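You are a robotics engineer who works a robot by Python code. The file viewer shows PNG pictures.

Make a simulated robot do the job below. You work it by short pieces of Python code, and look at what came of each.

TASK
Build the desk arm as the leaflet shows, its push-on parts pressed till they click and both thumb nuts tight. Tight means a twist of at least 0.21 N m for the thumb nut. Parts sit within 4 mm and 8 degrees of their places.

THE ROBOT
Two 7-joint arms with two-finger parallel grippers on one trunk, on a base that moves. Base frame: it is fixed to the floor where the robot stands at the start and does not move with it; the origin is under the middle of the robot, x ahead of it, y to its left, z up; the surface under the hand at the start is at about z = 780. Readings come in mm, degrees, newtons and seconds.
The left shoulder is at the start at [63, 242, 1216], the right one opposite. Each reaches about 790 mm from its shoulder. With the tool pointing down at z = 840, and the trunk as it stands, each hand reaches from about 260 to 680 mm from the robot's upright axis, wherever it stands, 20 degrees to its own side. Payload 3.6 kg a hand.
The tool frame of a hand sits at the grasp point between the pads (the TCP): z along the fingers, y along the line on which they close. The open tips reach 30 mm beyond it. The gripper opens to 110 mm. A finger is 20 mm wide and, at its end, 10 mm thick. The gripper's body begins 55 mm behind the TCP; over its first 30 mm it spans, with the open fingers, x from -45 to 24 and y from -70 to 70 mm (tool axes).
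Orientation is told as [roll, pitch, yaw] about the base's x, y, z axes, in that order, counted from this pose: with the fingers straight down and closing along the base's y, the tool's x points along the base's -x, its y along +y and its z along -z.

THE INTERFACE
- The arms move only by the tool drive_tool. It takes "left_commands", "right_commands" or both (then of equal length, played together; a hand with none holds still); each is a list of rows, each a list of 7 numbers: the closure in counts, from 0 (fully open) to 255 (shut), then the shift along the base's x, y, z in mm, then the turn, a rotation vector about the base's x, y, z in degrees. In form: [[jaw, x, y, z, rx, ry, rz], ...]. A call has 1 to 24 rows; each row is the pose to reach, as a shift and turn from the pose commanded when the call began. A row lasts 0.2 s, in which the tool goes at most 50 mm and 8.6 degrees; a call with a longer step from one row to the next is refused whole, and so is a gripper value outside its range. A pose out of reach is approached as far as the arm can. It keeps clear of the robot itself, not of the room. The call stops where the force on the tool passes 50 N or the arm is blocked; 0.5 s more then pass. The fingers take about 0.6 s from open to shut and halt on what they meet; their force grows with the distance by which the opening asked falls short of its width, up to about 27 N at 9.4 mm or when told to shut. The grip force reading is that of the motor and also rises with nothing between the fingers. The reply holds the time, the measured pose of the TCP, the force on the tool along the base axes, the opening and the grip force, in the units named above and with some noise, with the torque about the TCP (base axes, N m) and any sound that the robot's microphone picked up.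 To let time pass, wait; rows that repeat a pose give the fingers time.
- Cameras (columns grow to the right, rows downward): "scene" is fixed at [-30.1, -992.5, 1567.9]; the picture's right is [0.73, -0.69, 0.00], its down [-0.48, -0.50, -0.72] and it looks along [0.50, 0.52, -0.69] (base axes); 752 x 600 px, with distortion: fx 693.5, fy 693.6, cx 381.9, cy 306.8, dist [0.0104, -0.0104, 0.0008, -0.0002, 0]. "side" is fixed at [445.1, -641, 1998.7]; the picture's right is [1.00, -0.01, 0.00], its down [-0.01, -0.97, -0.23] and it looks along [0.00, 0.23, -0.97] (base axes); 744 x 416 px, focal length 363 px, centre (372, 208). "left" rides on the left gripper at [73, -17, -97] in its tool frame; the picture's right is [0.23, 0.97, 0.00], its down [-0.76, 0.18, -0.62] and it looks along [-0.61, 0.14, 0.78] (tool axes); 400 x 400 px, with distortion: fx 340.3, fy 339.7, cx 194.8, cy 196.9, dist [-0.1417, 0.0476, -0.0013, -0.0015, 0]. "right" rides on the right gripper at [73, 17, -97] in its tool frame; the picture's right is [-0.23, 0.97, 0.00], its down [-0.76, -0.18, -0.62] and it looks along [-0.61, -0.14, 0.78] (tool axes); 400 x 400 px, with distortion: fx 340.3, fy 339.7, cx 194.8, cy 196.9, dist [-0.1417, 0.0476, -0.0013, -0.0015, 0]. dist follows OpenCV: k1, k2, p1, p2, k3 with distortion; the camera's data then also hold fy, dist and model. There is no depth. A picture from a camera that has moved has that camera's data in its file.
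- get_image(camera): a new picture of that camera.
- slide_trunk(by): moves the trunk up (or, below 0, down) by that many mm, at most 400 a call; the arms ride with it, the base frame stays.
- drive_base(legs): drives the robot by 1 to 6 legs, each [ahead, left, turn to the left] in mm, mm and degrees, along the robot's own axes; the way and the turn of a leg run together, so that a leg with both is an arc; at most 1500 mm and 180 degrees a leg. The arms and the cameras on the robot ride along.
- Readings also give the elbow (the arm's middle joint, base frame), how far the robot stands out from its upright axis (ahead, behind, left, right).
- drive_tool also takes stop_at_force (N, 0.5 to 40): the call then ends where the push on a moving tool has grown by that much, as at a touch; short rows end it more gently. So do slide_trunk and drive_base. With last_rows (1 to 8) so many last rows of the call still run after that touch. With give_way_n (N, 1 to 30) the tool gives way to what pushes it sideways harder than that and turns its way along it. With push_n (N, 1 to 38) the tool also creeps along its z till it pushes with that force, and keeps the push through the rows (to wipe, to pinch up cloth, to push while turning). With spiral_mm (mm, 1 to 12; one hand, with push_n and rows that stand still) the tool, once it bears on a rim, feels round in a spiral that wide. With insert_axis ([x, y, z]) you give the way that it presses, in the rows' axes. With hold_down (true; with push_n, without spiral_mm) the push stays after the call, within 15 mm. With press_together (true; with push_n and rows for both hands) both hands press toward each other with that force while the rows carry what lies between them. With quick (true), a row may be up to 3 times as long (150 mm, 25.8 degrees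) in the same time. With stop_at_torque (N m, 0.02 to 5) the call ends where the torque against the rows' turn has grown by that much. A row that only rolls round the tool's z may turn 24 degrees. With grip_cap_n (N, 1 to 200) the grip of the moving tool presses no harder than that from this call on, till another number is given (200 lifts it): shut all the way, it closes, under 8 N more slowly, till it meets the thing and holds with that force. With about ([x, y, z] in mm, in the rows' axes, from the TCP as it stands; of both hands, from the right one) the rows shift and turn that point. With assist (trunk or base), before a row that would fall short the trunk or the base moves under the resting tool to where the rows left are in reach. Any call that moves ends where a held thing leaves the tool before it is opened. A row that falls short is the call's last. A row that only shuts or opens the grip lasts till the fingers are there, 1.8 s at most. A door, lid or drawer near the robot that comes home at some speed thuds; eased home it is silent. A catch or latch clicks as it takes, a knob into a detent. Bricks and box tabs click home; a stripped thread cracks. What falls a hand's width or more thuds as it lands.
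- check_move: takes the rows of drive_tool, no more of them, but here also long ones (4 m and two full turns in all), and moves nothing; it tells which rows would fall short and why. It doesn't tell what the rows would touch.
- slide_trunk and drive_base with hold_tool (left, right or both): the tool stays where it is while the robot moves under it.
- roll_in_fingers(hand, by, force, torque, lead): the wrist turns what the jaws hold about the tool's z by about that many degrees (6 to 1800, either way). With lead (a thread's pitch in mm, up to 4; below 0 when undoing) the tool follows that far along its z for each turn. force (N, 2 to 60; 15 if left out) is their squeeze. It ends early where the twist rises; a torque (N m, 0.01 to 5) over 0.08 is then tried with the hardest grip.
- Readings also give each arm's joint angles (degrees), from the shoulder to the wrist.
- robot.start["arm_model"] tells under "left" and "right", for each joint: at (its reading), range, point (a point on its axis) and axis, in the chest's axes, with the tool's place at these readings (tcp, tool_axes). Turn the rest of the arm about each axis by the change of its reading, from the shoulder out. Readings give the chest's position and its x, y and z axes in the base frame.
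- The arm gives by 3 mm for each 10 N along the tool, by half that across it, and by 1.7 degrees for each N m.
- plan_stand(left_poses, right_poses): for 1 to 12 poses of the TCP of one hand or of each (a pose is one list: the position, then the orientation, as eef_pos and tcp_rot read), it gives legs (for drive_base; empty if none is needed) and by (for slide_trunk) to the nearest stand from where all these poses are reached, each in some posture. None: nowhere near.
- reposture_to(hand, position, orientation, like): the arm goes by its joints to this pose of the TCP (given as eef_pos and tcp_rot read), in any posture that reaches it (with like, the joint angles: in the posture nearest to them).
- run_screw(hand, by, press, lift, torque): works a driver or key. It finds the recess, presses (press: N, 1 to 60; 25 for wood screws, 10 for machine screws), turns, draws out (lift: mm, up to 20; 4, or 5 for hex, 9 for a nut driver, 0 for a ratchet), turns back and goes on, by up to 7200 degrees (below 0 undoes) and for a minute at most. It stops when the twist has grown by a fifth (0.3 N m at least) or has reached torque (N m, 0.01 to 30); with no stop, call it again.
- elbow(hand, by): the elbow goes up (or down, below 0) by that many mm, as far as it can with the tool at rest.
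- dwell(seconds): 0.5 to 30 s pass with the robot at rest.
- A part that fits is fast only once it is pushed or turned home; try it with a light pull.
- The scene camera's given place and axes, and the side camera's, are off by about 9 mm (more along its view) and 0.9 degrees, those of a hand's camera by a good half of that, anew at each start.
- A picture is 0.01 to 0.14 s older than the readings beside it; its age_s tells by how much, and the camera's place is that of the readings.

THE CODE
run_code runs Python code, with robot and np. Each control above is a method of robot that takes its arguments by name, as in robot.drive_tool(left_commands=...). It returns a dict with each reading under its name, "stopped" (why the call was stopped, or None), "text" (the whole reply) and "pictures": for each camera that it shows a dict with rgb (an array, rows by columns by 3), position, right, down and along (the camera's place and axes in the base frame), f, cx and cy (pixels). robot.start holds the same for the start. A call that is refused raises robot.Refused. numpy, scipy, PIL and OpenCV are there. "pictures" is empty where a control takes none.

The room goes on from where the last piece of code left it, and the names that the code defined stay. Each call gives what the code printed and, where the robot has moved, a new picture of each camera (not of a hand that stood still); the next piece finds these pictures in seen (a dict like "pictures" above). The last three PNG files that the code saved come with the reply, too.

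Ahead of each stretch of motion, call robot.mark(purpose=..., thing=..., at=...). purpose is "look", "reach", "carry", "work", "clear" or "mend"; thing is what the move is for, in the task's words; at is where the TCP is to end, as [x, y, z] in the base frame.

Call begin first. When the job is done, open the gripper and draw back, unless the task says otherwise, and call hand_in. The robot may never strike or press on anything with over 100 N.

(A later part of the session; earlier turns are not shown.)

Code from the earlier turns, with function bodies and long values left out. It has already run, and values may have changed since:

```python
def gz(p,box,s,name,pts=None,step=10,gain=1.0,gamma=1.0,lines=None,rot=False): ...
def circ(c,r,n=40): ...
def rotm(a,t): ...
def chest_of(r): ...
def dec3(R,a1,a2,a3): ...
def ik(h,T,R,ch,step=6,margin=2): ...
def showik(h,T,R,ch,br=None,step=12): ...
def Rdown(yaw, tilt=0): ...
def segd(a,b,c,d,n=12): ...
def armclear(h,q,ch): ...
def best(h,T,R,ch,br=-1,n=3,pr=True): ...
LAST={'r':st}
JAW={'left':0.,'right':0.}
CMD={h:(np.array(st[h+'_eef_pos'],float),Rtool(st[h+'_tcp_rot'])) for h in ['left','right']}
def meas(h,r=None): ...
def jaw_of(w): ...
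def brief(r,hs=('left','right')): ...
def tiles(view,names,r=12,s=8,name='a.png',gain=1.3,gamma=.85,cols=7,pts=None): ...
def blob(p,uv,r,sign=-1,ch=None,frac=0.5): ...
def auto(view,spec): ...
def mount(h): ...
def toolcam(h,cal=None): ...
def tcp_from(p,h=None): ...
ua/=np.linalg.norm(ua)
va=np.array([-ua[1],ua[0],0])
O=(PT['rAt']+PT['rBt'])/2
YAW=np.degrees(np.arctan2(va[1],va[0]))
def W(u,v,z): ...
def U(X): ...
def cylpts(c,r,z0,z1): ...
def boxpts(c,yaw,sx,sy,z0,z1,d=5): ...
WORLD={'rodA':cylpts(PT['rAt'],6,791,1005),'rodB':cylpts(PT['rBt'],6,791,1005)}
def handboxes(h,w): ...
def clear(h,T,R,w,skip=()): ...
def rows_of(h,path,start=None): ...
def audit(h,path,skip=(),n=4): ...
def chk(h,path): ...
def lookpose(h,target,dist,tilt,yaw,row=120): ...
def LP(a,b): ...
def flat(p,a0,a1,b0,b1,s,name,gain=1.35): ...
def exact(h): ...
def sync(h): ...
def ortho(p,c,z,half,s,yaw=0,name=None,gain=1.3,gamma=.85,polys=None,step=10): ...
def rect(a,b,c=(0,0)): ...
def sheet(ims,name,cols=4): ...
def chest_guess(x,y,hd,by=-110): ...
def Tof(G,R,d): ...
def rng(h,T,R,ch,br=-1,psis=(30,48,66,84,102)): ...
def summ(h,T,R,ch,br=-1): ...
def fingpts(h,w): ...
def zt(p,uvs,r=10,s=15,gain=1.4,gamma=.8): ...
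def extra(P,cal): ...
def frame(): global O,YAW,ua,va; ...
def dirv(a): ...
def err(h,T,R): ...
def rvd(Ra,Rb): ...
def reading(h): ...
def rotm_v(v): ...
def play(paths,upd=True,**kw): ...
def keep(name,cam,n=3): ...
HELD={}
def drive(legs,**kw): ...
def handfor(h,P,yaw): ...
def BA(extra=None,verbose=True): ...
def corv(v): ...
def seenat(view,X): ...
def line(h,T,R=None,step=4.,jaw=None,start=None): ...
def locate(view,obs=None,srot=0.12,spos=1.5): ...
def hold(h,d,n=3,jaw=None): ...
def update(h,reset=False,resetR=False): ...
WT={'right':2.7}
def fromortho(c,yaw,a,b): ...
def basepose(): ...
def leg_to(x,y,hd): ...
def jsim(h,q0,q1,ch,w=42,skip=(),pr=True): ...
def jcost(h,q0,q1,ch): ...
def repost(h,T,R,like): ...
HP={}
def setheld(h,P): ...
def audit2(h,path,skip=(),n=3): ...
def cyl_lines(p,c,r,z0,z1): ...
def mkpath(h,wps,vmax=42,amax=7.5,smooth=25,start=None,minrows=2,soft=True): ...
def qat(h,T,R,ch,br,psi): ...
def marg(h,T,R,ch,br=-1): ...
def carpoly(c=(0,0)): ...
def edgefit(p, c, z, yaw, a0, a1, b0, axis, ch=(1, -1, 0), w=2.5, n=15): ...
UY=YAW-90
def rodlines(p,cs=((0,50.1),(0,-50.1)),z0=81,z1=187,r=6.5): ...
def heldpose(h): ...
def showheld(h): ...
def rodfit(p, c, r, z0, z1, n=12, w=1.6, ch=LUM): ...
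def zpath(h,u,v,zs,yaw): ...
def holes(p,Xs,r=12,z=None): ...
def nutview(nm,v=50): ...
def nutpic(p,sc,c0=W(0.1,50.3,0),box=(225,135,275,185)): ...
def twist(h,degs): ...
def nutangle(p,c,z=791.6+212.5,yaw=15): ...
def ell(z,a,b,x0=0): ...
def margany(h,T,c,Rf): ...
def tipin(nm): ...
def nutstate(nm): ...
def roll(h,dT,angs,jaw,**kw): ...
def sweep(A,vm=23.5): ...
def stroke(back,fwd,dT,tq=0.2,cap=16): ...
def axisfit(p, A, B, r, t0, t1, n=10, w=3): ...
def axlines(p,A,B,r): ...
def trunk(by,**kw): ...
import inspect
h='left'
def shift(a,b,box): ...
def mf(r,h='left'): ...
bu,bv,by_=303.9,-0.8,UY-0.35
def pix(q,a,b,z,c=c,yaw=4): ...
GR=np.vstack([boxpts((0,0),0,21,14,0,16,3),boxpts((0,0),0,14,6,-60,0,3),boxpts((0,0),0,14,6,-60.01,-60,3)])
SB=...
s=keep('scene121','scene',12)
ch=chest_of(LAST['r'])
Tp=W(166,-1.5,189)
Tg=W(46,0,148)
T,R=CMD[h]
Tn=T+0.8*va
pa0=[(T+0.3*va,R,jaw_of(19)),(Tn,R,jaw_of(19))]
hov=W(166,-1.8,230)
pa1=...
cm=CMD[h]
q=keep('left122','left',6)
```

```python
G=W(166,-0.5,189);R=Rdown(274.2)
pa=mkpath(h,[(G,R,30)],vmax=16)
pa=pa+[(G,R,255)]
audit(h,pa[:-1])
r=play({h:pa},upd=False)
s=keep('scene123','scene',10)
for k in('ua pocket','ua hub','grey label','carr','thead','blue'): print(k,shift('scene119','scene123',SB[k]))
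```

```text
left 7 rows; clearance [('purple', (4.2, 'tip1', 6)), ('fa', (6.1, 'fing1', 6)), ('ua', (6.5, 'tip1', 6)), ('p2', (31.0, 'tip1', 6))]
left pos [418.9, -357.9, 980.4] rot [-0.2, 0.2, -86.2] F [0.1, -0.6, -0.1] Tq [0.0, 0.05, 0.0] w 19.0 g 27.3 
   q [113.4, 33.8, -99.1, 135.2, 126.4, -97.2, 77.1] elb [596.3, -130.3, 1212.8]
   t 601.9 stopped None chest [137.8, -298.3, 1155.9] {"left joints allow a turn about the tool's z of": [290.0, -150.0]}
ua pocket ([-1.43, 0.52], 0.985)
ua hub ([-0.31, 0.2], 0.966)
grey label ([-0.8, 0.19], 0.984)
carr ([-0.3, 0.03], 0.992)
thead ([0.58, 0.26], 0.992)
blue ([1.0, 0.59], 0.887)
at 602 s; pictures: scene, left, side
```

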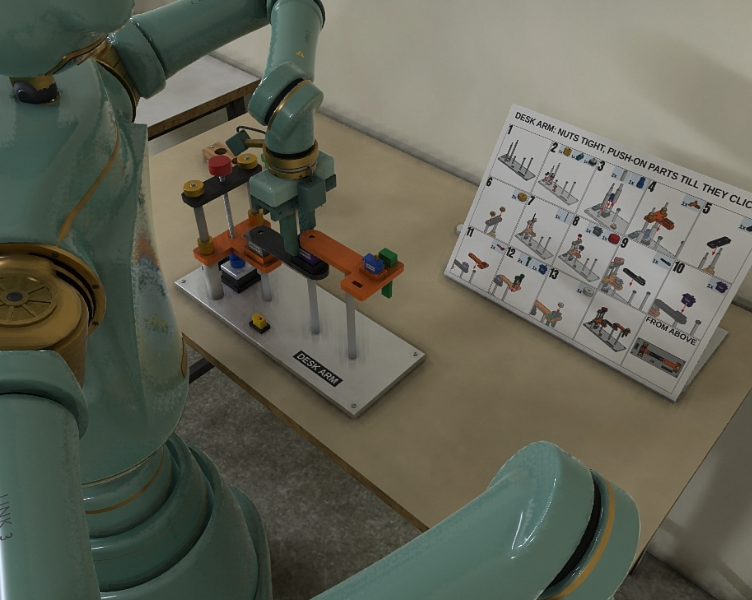

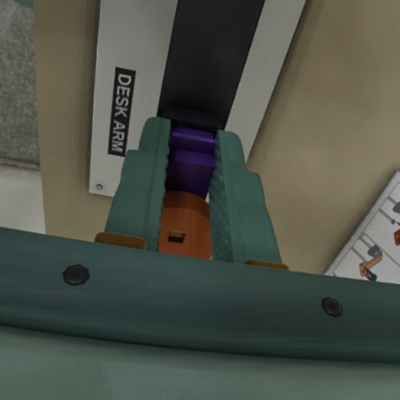

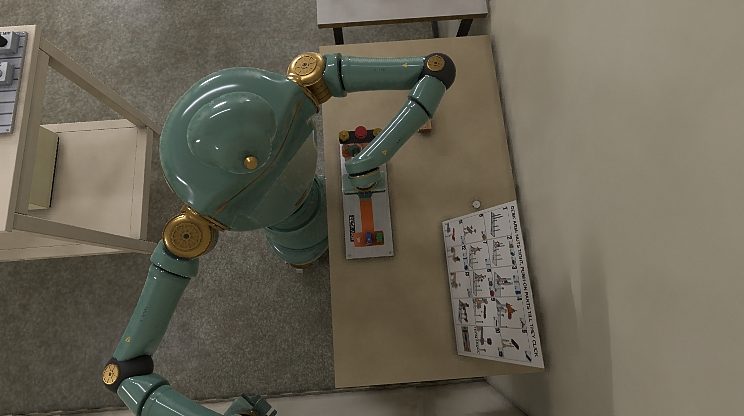

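```python
T,R=CMD[h]
robot.mark(purpose='work',thing='purple servo',at=T.round(1).tolist())
r=play({h:[(T+0.7*va+[0,0,-d],R,255) for d in(0.5,1.7,2.9,4.0,4.0,4.0)]},upd=False)
s=keep('scene124','scene',10);keep('left124','left',5)
for k in('ua pocket','ua hub','grey label','carr','thead','blue'): print(k,shift('scene119','scene124',SB[k]))
```

```text
left pos [420.5, -357.7, 978.8] rot [-0.1, -0.4, -86.1] F [-0.9, 2.7, 4.9] Tq [-0.22, -0.06, 0.0] w 19.0 g 26.6 
   q [113.0, 34.0, -99.1, 135.2, 125.6, -97.0, 77.0] elb [595.4, -131.0, 1210.9]
   t 603.2 stopped None chest [137.5, -297.8, 1156.0] {'left_mean force': [-0.04, 2.25, 5.22], 'right_mean force': [0.14, 0.13, 0.49], "left joints allow a turn about the tool's z of": [290.0, -150.0], 'heard': 'snap'}
ua pocket ([-0.58, 0.51], 0.991)
ua hub ([-0.07, -0.27], 0.962)
grey label ([-0.31, -0.15], 0.983)
carr ([-0.29, 0.08], 0.992)
thead ([1.03, 0.11], 0.989)
blue ([1.51, 0.39], 0.884)
at 603 s; pictures: scene, side
```

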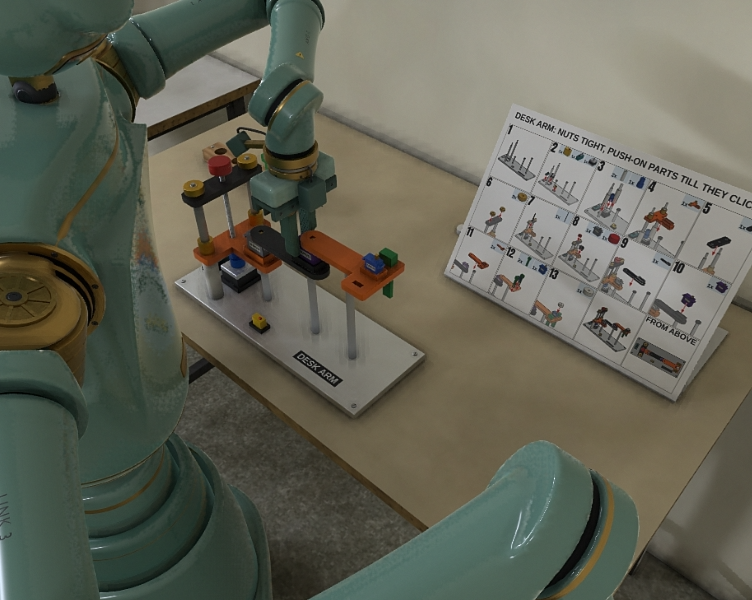

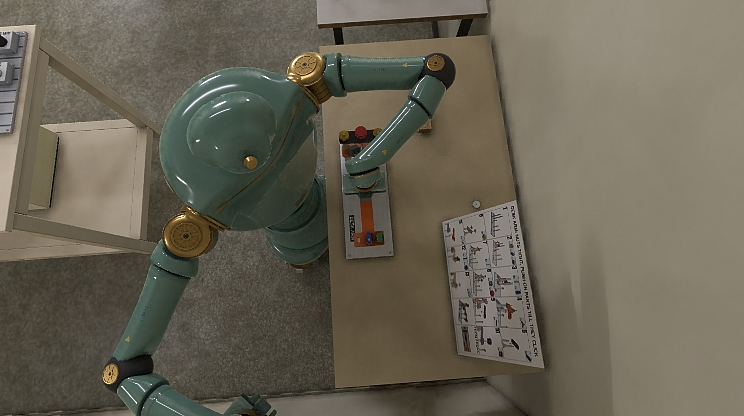

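```python
T,R=CMD[h];Tn=T+[0,0,1.2]
pa0=[(T+[0,0,0.8],R,jaw_of(34)),(Tn,R,jaw_of(34))]
JAW[h]=jaw_of(34)
pa1=mkpath(h,[(Tn+[0,0,30]-3*ua,None,34),(W(150,0,236),None,34)],vmax=25,smooth=8,start=(Tn,R),soft=False)
cm=CMD[h];CMD[h]=(Tn,R);audit(h,pa1,n=3);CMD[h]=cm;JAW[h]=255
Rg=Rdown(274,10);Gg=W(51.3,0,147)
print(clear(h,Gg,Rg,20)[:10]);print(clear(h,Gg-35*Rg[:,2],Rg,34)[:4])
robot.mark(purpose='clear',thing='purple servo',at=W(150,0,236).round(1).tolist())
r=play({h:pa0+pa1})
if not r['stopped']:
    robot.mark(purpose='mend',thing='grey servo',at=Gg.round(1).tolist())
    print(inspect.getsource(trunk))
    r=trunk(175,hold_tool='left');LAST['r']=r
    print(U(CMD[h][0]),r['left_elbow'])
```

```text
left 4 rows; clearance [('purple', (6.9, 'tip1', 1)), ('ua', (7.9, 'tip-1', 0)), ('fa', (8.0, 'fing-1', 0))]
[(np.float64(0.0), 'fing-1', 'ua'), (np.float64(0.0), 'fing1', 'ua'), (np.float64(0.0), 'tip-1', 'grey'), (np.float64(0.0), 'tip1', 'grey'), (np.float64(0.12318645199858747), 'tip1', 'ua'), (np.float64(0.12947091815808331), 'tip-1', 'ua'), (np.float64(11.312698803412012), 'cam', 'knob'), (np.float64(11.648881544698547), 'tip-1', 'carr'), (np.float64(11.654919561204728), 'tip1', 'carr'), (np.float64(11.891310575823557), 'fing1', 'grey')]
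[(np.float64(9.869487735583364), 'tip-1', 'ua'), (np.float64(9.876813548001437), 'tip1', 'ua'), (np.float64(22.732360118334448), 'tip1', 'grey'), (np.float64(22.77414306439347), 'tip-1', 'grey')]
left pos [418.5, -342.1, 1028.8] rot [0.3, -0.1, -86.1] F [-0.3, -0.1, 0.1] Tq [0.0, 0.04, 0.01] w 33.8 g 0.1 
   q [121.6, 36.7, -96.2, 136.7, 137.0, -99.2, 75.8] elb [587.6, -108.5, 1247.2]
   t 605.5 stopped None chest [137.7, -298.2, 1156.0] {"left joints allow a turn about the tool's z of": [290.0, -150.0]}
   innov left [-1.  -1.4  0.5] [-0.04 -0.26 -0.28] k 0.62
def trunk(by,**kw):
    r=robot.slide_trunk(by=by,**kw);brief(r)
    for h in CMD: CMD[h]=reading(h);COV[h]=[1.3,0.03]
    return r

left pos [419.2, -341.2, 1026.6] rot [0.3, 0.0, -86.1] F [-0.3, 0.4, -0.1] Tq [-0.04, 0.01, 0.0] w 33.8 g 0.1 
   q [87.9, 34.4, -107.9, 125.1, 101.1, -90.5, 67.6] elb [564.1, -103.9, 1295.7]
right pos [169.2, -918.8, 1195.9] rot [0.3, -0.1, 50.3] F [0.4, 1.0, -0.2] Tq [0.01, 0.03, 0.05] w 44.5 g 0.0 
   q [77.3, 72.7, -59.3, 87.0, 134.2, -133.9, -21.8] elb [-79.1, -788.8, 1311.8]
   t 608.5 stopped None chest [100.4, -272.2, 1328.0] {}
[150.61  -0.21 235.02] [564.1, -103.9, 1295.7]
at 609 s; pictures: scene, right, left, side
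```

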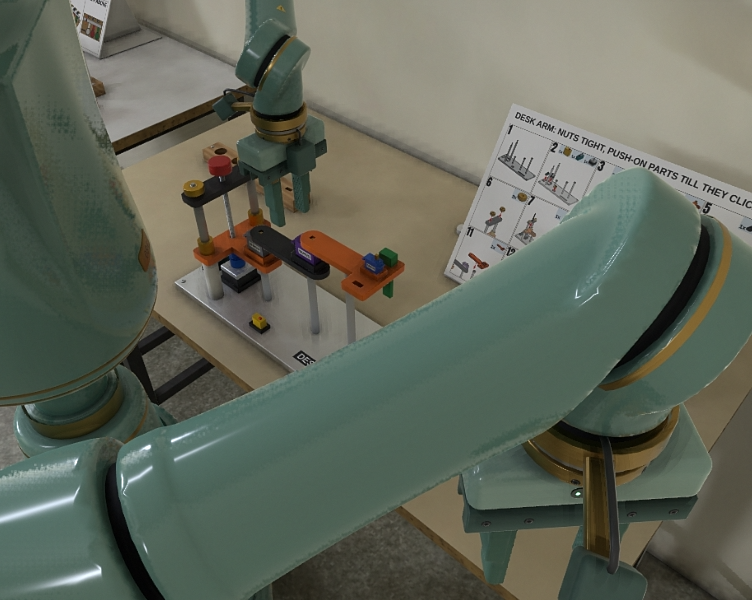

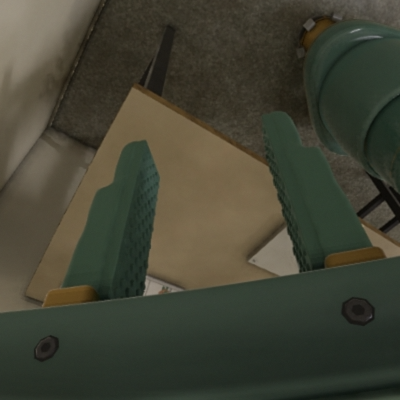

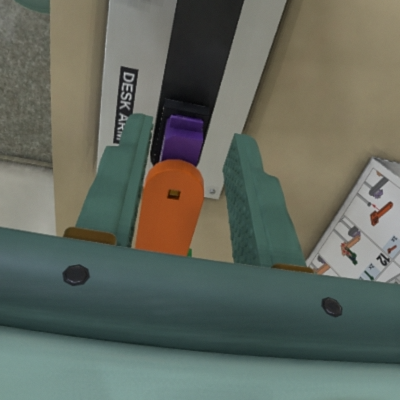

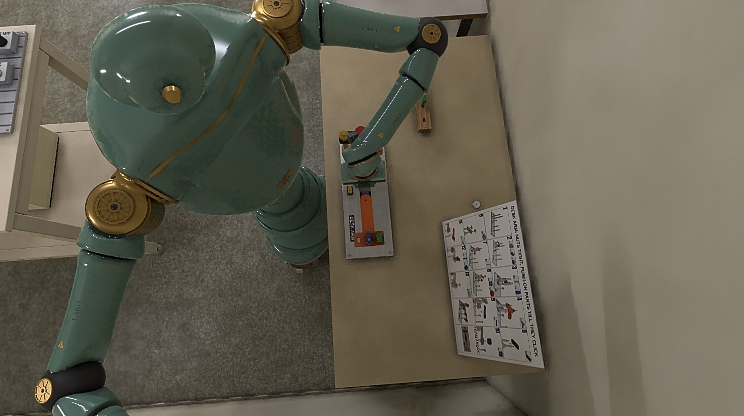

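```python
Rp=rotm([0,0,1],np.radians(UY))
UA=np.vstack([cylpts((78,0),17,130.5,140.5),boxpts((140,0),0,124,34,130.5,140.5),cylpts((202,0),17,130.5,140.5),boxpts((183,0),0,48,27.4,140.5,152.5)])
WORLD['ua']=UA@Rp.T+O
print(clear(h,Gg,Rg,20)[:8])
hov=Gg-35*Rg[:,2]
pa=mkpath(h,[(W(85,0,208),Rg,32),(hov,Rg,32)],vmax=30,smooth=10)
audit(h,pa,n=5);chk(h,pa+[(Gg,Rg,jaw_of(30))])
r=play({h:pa})
q=keep('left125','left',6)
sheet([ortho(q,W(60,0,0)[:2],O[2]+128.4,25,16,yaw=YAW,gain=2,gamma=.7,step=5,polys=[rect(40,20,(8,0))]),ortho(q,W(60,0,0)[:2],O[2]+140.5,25,16,yaw=YAW,gain=2.5,gamma=.7,step=5,polys=[rect(6.6,6.6,(18,0)),circ((18,0,0),17)[:,:2]])],'a.png',2)
gz(keep('scene125','scene',4),(180,100,330,280),6,'b.png',gain=1.6,gamma=.8)
```

```text
[(np.float64(0.0), 'tip-1', 'grey'), (np.float64(0.0), 'tip1', 'grey'), (np.float64(2.4225342736701103), 'fing1', 'ua'), (np.float64(2.4572205757803576), 'fing-1', 'ua'), (np.float64(3.339842689890025), 'tip1', 'ua'), (np.float64(3.3719974235175756), 'tip-1', 'ua'), (np.float64(11.312698803412012), 'cam', 'knob'), (np.float64(11.648881544698547), 'tip-1', 'carr')]
left 8 rows; clearance [('ua', (12.3, 'tip1', 7)), ('grey', (22.1, 'tip1', 6)), ('purple', (28.2, 'tip1', 0)), ('knob', (28.3, 'body', 7)), ('fa', (28.5, 'tip-1', 0))]
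check: every row is in reach
left pos [412.7, -250.2, 974.2] rot [0.0, 10.2, -85.9] F [0.8, 0.6, 0.0] Tq [0.01, 0.02, -0.01] w 32.0 g 0.0 
   q [83.1, 42.2, -116.9, 129.5, 96.3, -92.7, 67.6] elb [559.2, -57.9, 1273.5]
   t 610.4 stopped None chest [100.4, -272.3, 1328.0] {"left joints allow a turn about the tool's z of": [240.0, -100.0]}
   innov left [ 0.8 -1.8  0.8] [0.17 0.05 0.14] k 0.72
at 610 s; pictures: scene, left, side, a.png, b.png
```

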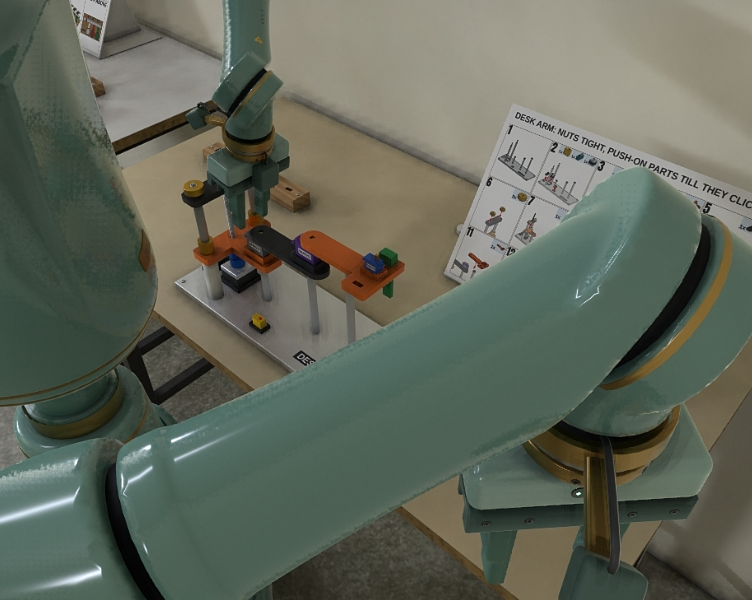

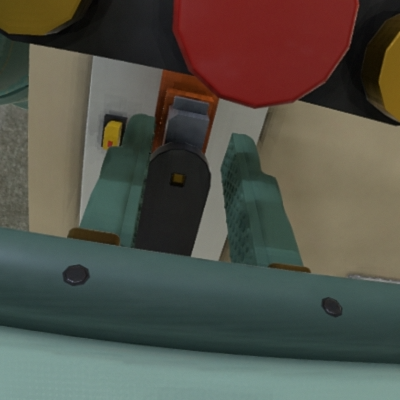

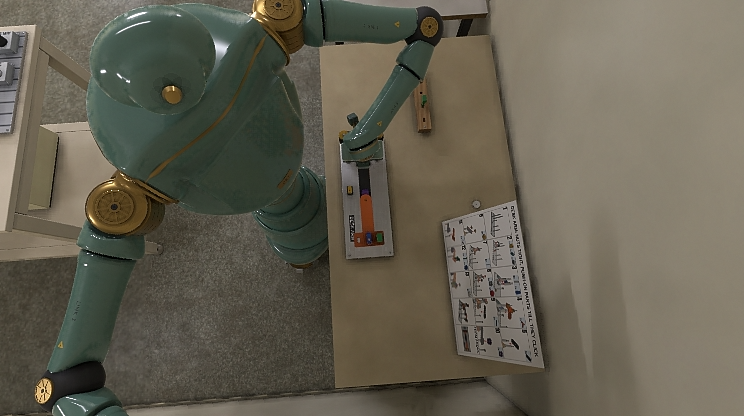

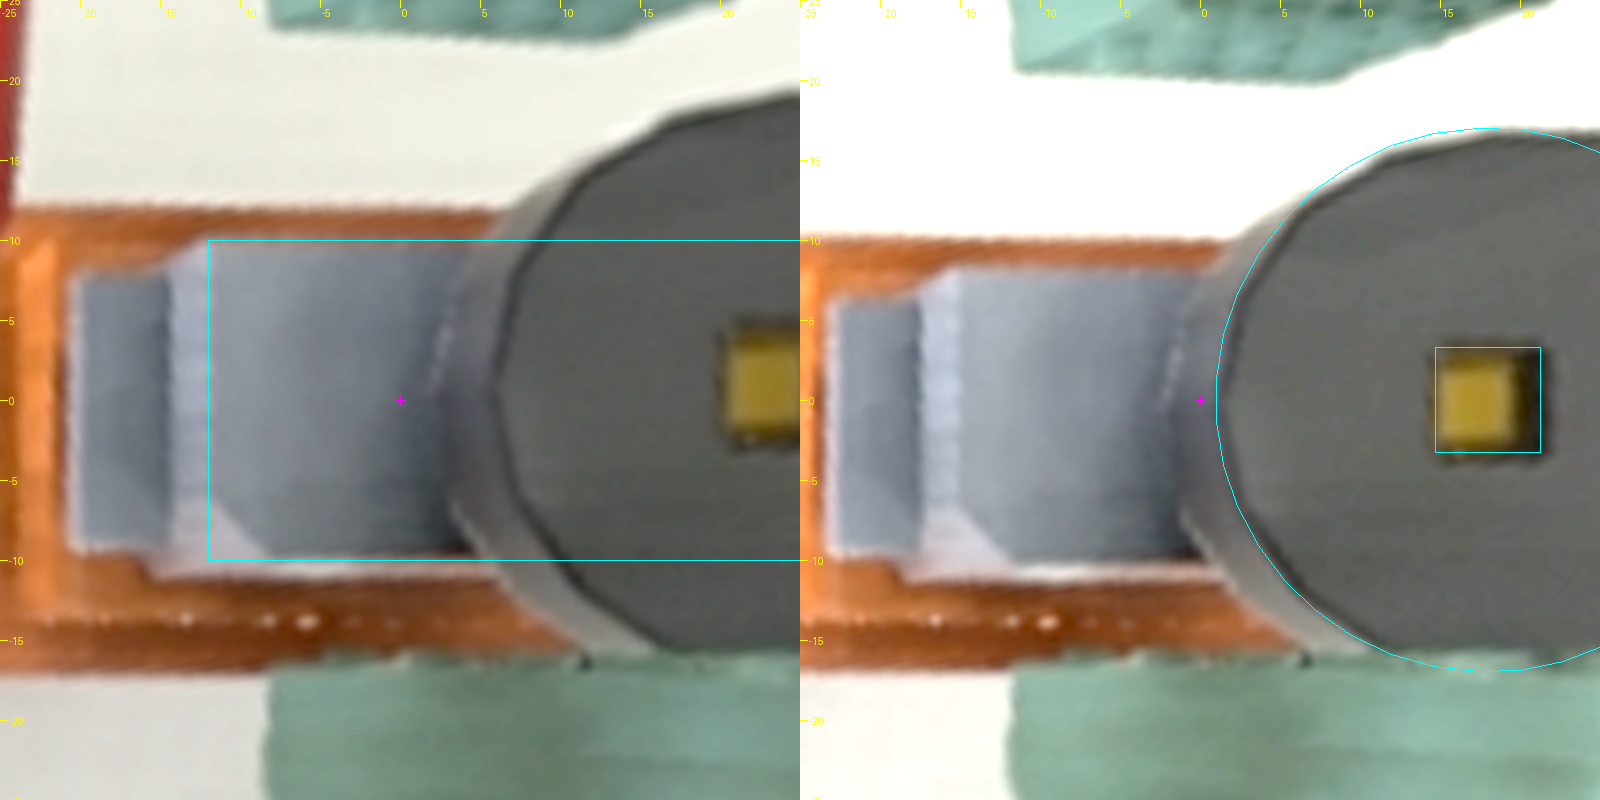

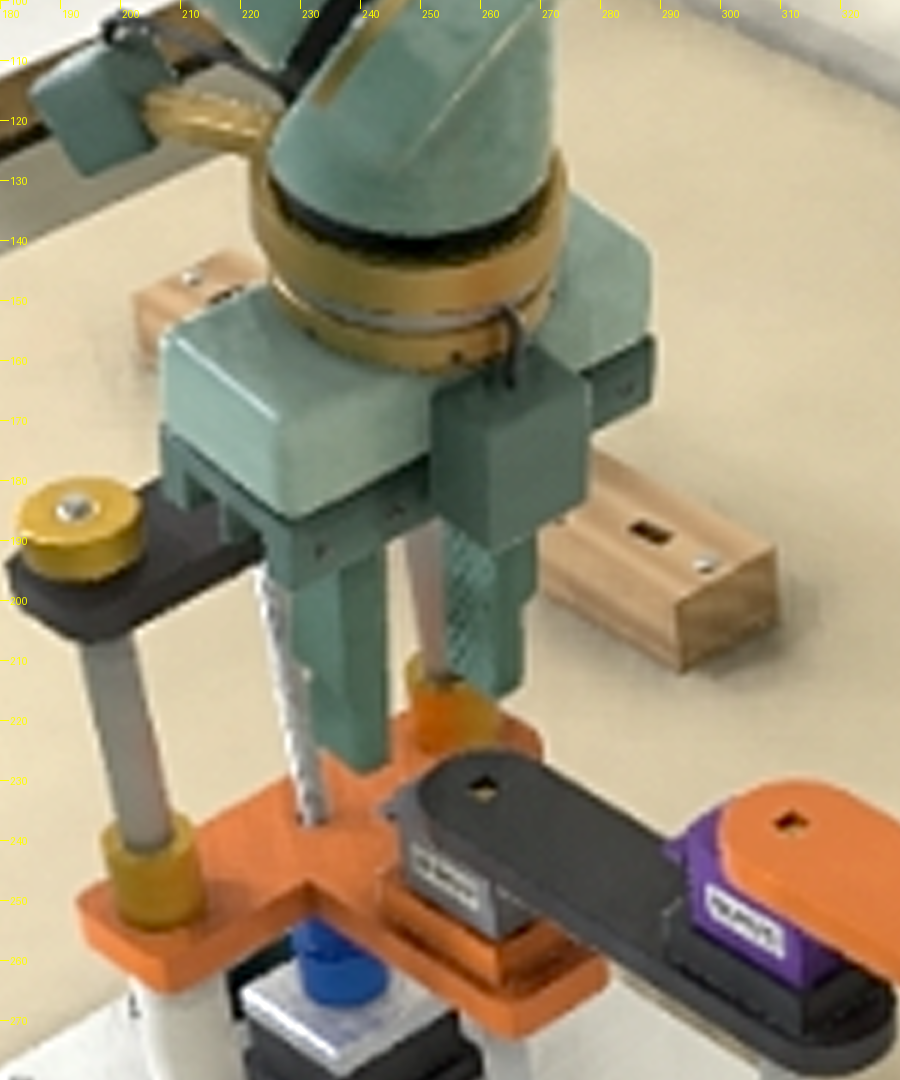

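```python
Gg=W(51.5,0.05,147)
pa=mkpath(h,[(Gg,Rg,29)],vmax=10,soft=False)
r=play({h:pa},stop_at_force=4,upd=False)
if not r['stopped']:
    r=play({h:[(Gg,Rg,255)]},upd=False)
    if 'heard' not in r:
        robot.mark(purpose='work',thing='grey servo',at=Gg.round(1).tolist())
        r=play({h:[(Gg+[0,0,-d],Rg,255) for d in(1.2,2.4,3.5,3.5,3.5)]},upd=False)
gz(keep('scene126','scene',6),(180,100,420,300),6,'b.png',gain=1.6,gamma=.8)
```

```text
left pos [411.7, -241.7, 938.9] rot [-0.2, 9.9, -86.0] F [-0.2, 0.3, 0.0] Tq [0.01, 0.0, 0.03] w 28.7 g 0.0 
   q [77.7, 42.4, -118.1, 126.3, 89.4, -89.8, 65.5] elb [551.1, -53.1, 1252.5]
   t 612.5 stopped None chest [100.3, -272.0, 1328.0] {"left joints allow a turn about the tool's z of": [230.0, -100.0]}
left pos [412.0, -241.9, 938.7] rot [-0.2, 9.9, -86.0] F [1.2, 0.8, 1.1] Tq [0.0, -0.04, 0.02] w 18.9 g 26.6 
   q [77.7, 42.4, -118.0, 126.3, 89.4, -89.7, 65.5] elb [551.1, -53.1, 1252.5]
   t 613.1 stopped None chest [100.3, -272.2, 1328.0] {'left_mean force': [-0.03, 0.09, 0.37], 'right_mean force': [0.35, -0.03, 0.02], "left joints allow a turn about the tool's z of": [230.0, -100.0]}
left pos [411.8, -242.4, 937.8] rot [-0.1, 9.8, -85.9] F [0.5, 1.2, 4.4] Tq [-0.1, -0.1, 0.05] w 18.9 g 27.0 
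   q [77.4, 42.5, -118.1, 126.3, 88.8, -89.6, 65.6] elb [551.8, -51.5, 1250.1]
   t 614.2 stopped None chest [100.3, -272.1, 1328.1] {'left_mean force': [0.37, 1.0, 3.91], 'right_mean force': [-0.18, -0.17, 0.17], "left joints allow a turn about the tool's z of": [230.0, -100.0], 'heard': 'snap'}
at 614 s; pictures: scene, left, side, b.png
```

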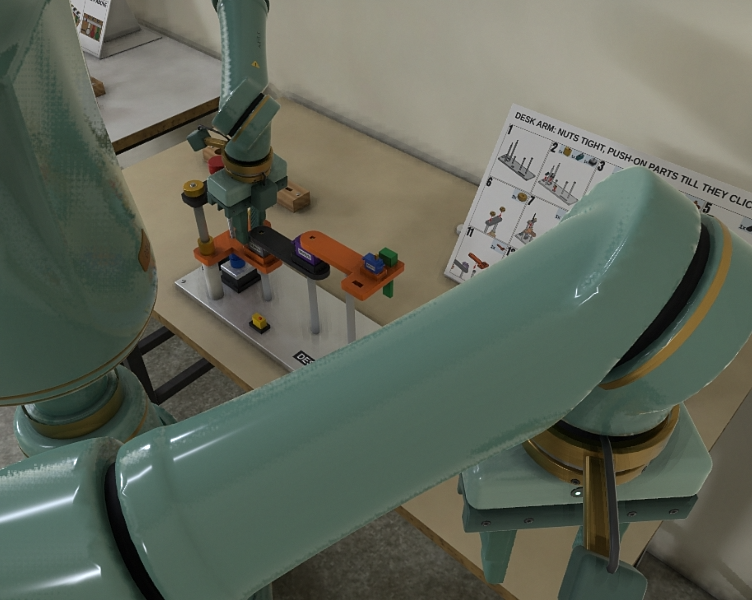

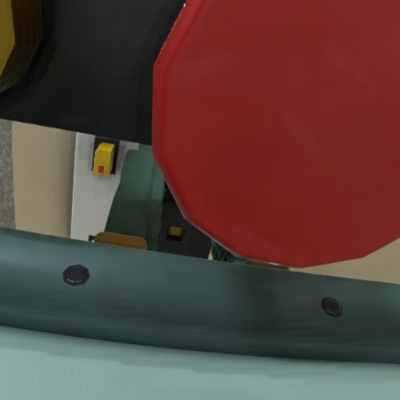

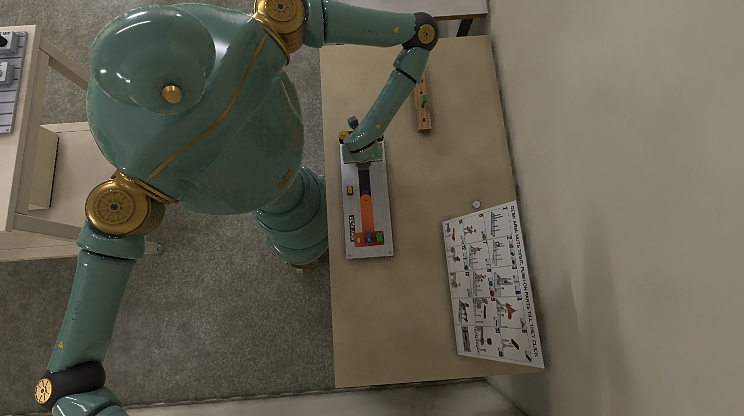

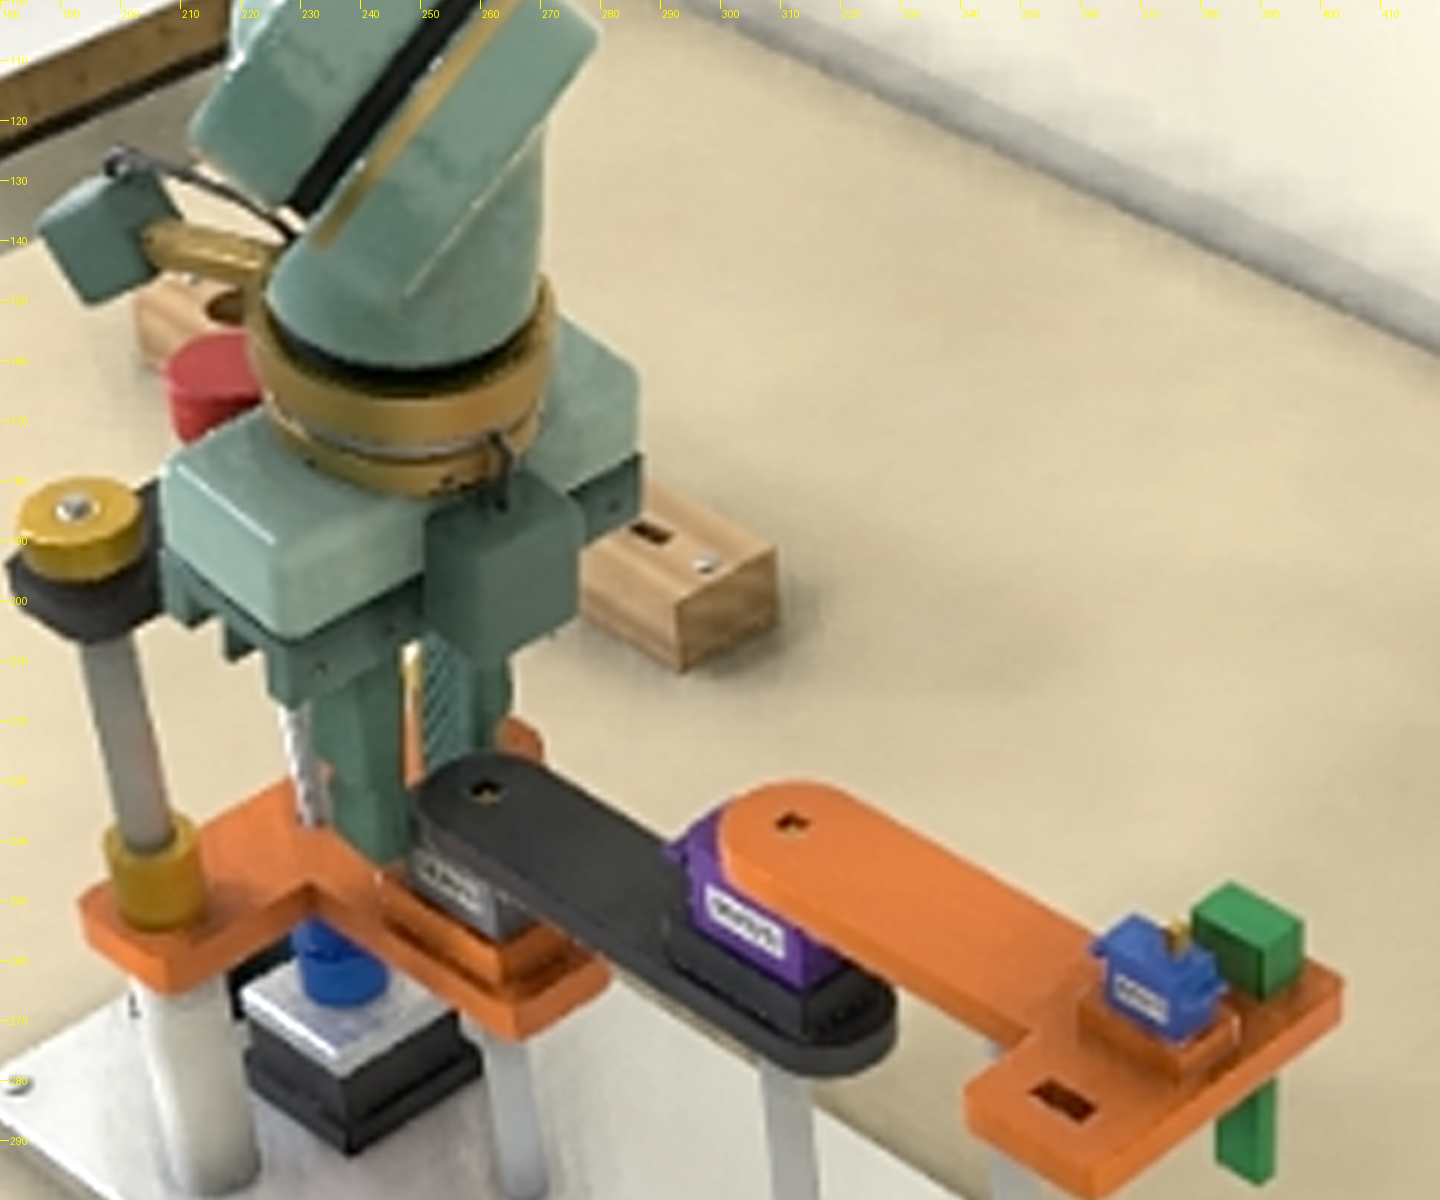

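```python
T,R=CMD[h];Tn=T+[0,0,1.2]
pa0=[(T+[0,0,0.8],R,jaw_of(30)),(Tn,R,jaw_of(30))]
JAW[h]=jaw_of(30)
g1=np.array([625.0,-50.5,0])-53.5*ua;hov=np.array([g1[0],g1[1],903.])
pa1=mkpath(h,[(Tn-48*R[:,2],None,30),(W(72,70,205),Rdown(274,7),28),(W(20,170,185),Rdown(274,2),26),(hov+[0,-25,22],Rdown(274),26),(hov,Rdown(274),26)],vmax=42,smooth=14,start=(Tn,R))
cm=CMD[h];CMD[h]=(Tn,R);audit(h,pa1,n=8);CMD[h]=cm;JAW[h]=255
chk(h,pa0+pa1);print(hov)
```

```text
left 16 rows; clearance [('ua', (4.6, 'tip-1', 1)), ('grey', (4.9, 'tip-1', 0)), ('green1', (12.9, 'tip1', 15)), ('knob', (16.6, 'cam', 0)), ('carr', (16.7, 'tip-1', 0)), ('top', (26.9, 'fing-1', 4)), ('nutA', (33.2, 'body', 1)), ('nutB', (35.4, 'fing-1', 4))]
check: every row is in reach
[621.2    2.87 903.  ]
at 614 s; pictures: scene, side
```

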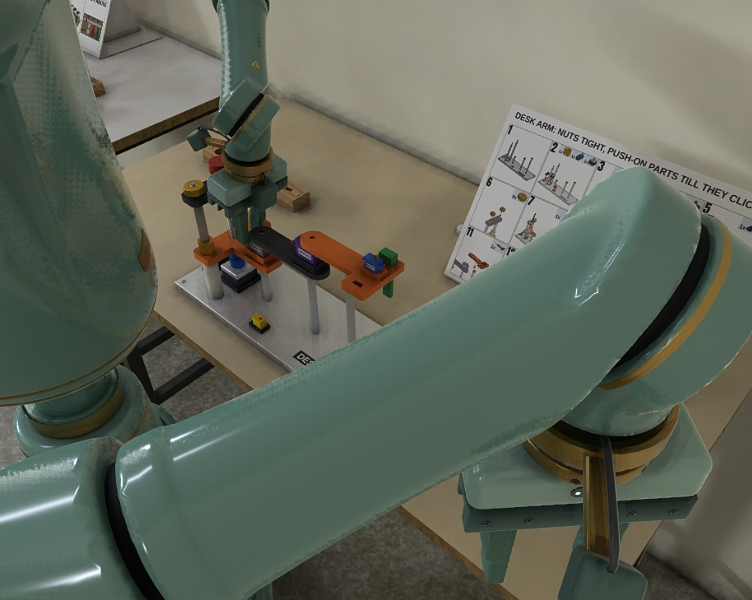

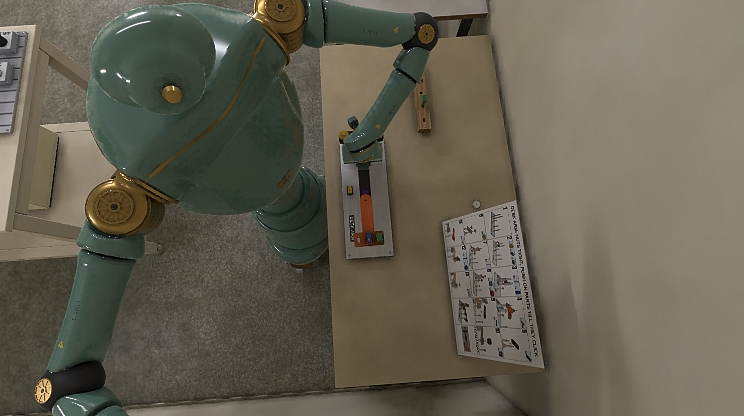

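```python
Tb=Tn-46*R[:,2]
pa0=pa0+[(Tn-d*R[:,2],R,jaw_of(30)) for d in(7,24,46)]
JAW[h]=jaw_of(30)
pa1=mkpath(h,[(W(66,12,203),None,30),(W(72,75,208),Rdown(274,7),28),(W(20,170,185),Rdown(274,2),26),(hov+[0,-25,22],Rdown(274),26),(hov,Rdown(274),26)],vmax=42,smooth=14,start=(Tb,R))
JAW[h]=255
cm=CMD[h];CMD[h]=(Tb,R);JAW[h]=jaw_of(30);audit(h,pa1,n=6);CMD[h]=cm;JAW[h]=255
robot.mark(purpose='clear',thing='grey servo',at=Tb.round(1).tolist())
r=play({h:pa0},upd=False)
robot.mark(purpose='reach',thing='green finger',at=[621.2,2.9,883.3])
r=play({h:pa1})
q=keep('left127','left',5)
sheet([ortho(q,hov[:2],z,20,16,yaw=4,gain=1.6,step=5,polys=[rect(21,14),rect(14,6)]) for z in(861.3,845.5,807)],'a.png',3)
```

```text
left 15 rows; clearance [('green1', (12.9, 'tip1', 14)), ('ua', (22.5, 'tip-1', 0)), ('grey', (26.8, 'tip-1', 0)), ('top', (28.6, 'fing-1', 3)), ('nutB', (36.6, 'fing-1', 3)), ('knob', (37.8, 'body', 0))]
left pos [412.1, -249.3, 983.6] rot [-0.1, 9.7, -85.9] F [0.3, 0.7, 1.0] Tq [-0.04, -0.02, -0.01] w 29.9 g 0.2 
   q [84.3, 42.9, -116.7, 131.2, 97.0, -93.1, 68.3] elb [555.4, -56.8, 1277.8]
   t 616.3 stopped None chest [100.3, -272.3, 1328.0] {"left joints allow a turn about the tool's z of": [240.0, -100.0]}
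left pos [621.3, 4.3, 905.2] rot [-0.2, -0.2, -86.0] F [0.2, 0.4, -0.5] Tq [-0.01, 0.01, -0.02] w 26.1 g 0.0 
   q [68.3, 83.5, -109.0, 95.8, 95.7, -55.1, -21.5] elb [464.9, 148.2, 1292.5]
   t 619.7 stopped None chest [100.4, -272.0, 1328.0] {"left joints allow a turn about the tool's z of": [150.0, -190.0]}
   innov left [0.2 1.1 1.3] [-0.2   0.14  0.07] k 0.63
at 620 s; pictures: scene, left, side, a.png
```

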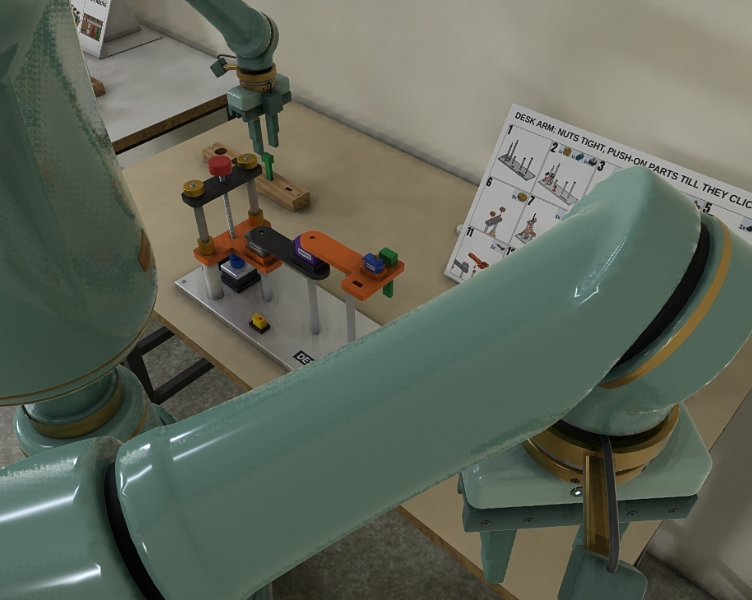

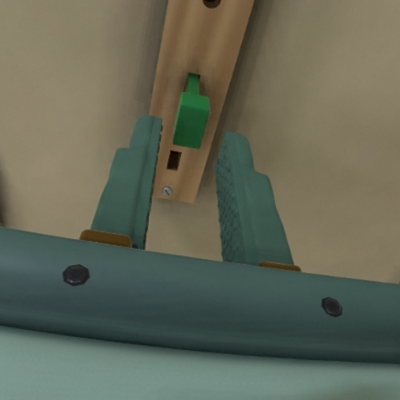

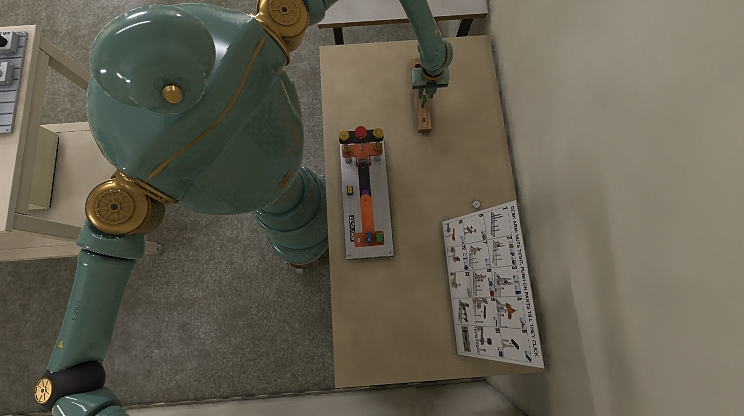

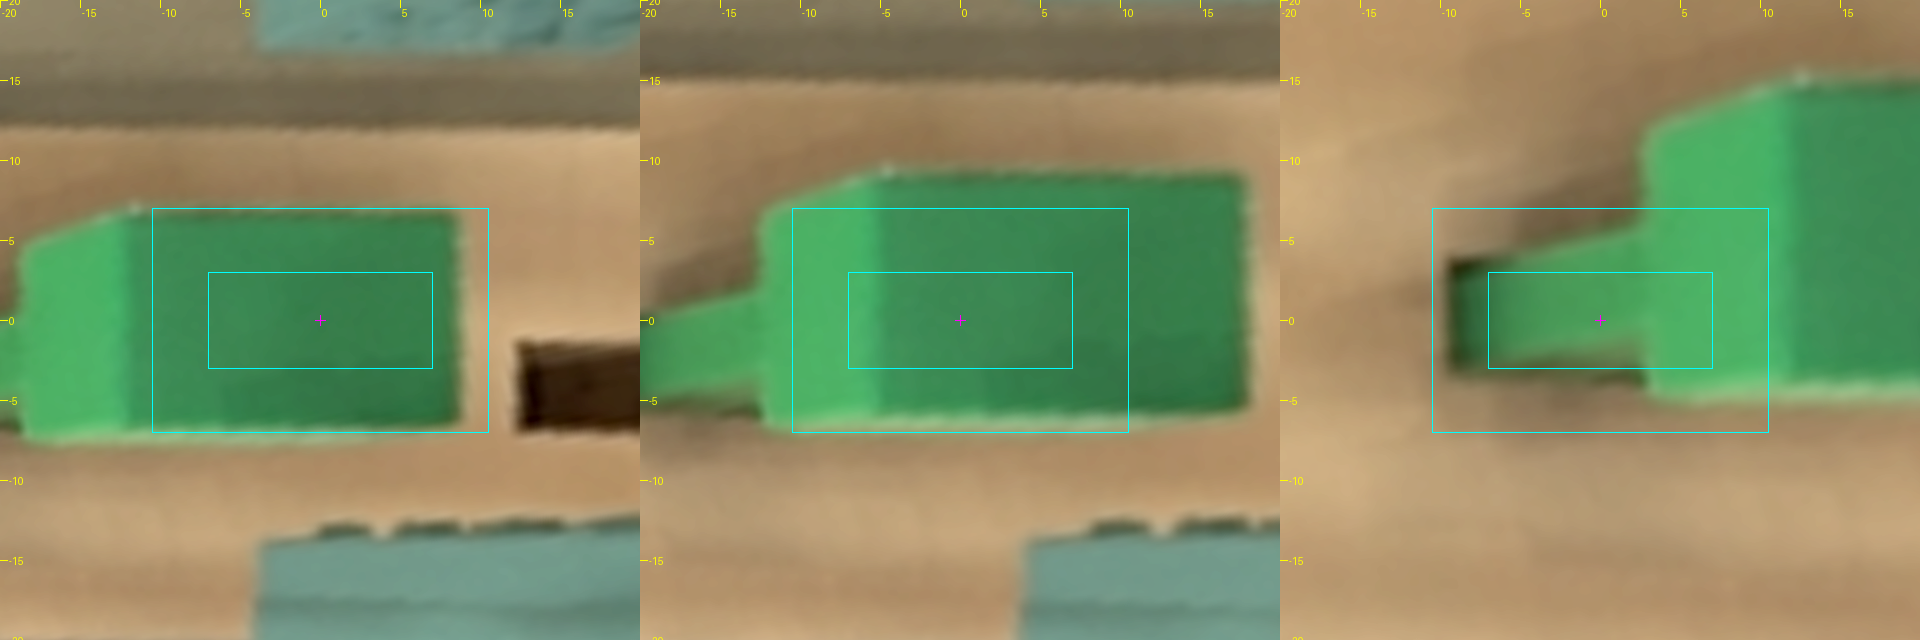

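```python
G=fromortho(hov[:2],4,-1.7,0.0);G[2]=883.6;gy=274.0
pa=mkpath(h,[(G,Rdown(gy),22)],vmax=12)
r=play({h:pa+[(pa[-1][0],pa[-1][1],255)]},upd=False)
q=keep('left128','left',5)
sheet([ortho(q,G[:2],z,20,16,yaw=gy-270,gain=1.8,step=5,polys=[rect(21,14),rect(14,6)]) for z in(861.3,845.5,807)],'a.png',3)
T,R=CMD[h]
P=fromortho(G,gy-270,0,0);P[2]=845.5
Rp=rotm([0,0,1],np.radians(gy-360))
HELD[h]={'R':R.T@Rp,'p':R.T@(P-T)};setheld(h,GR);WT[h]=0.1;WORLD.pop('green1',None)
Th,Rh=handfor(h,W(307,-28.6,188.6+59+8),UY)
pa=[(T+[0,0,d],R,255) for d in(4,12,24,40)]+mkpath(h,[(T+[0,-4,62],None,None),(np.array([600,-180,1040.]),Rh,None),(np.array([500,-450,1128.]),Rh,None),(Th+[12,0,42],Rh,None),(Th+[0,0,22],Rh,None),(Th,Rh,None)],vmax=44,smooth=12,start=(T+[0,0,40],R))
audit2(h,pa[4:],skip=(),n=5);chk(h,pa)
```

```text
left pos [622.6, 4.2, 883.7] rot [-0.3, -0.1, -85.9] F [0.3, 0.0, 0.2] Tq [0.03, -0.01, -0.02] w 13.0 g 27.2 
   q [65.8, 80.8, -109.7, 92.3, 95.4, -51.3, -23.1] elb [471.6, 135.6, 1283.1]
   t 621.6 stopped None chest [100.3, -272.1, 1328.0] {"left joints allow a turn about the tool's z of": [150.0, -190.0]}
left 20 rows; clearance [('blue', (45.9, 'tip1', 19)), ('fa', (65.6, 'tip1', 19)), ('green2', (71.6, 'tip1', 19)), ('rack', (74.3, 'tip1', 0))]
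   held [('rack', (1.5, 0)), ('fa', (7.0, 19)), ('blue', (13.2, 15)), ('green2', (33.3, 14)), ('p3', (39.9, 19))]
check: every row is in reach
at 622 s; pictures: scene, left, side, a.png
```

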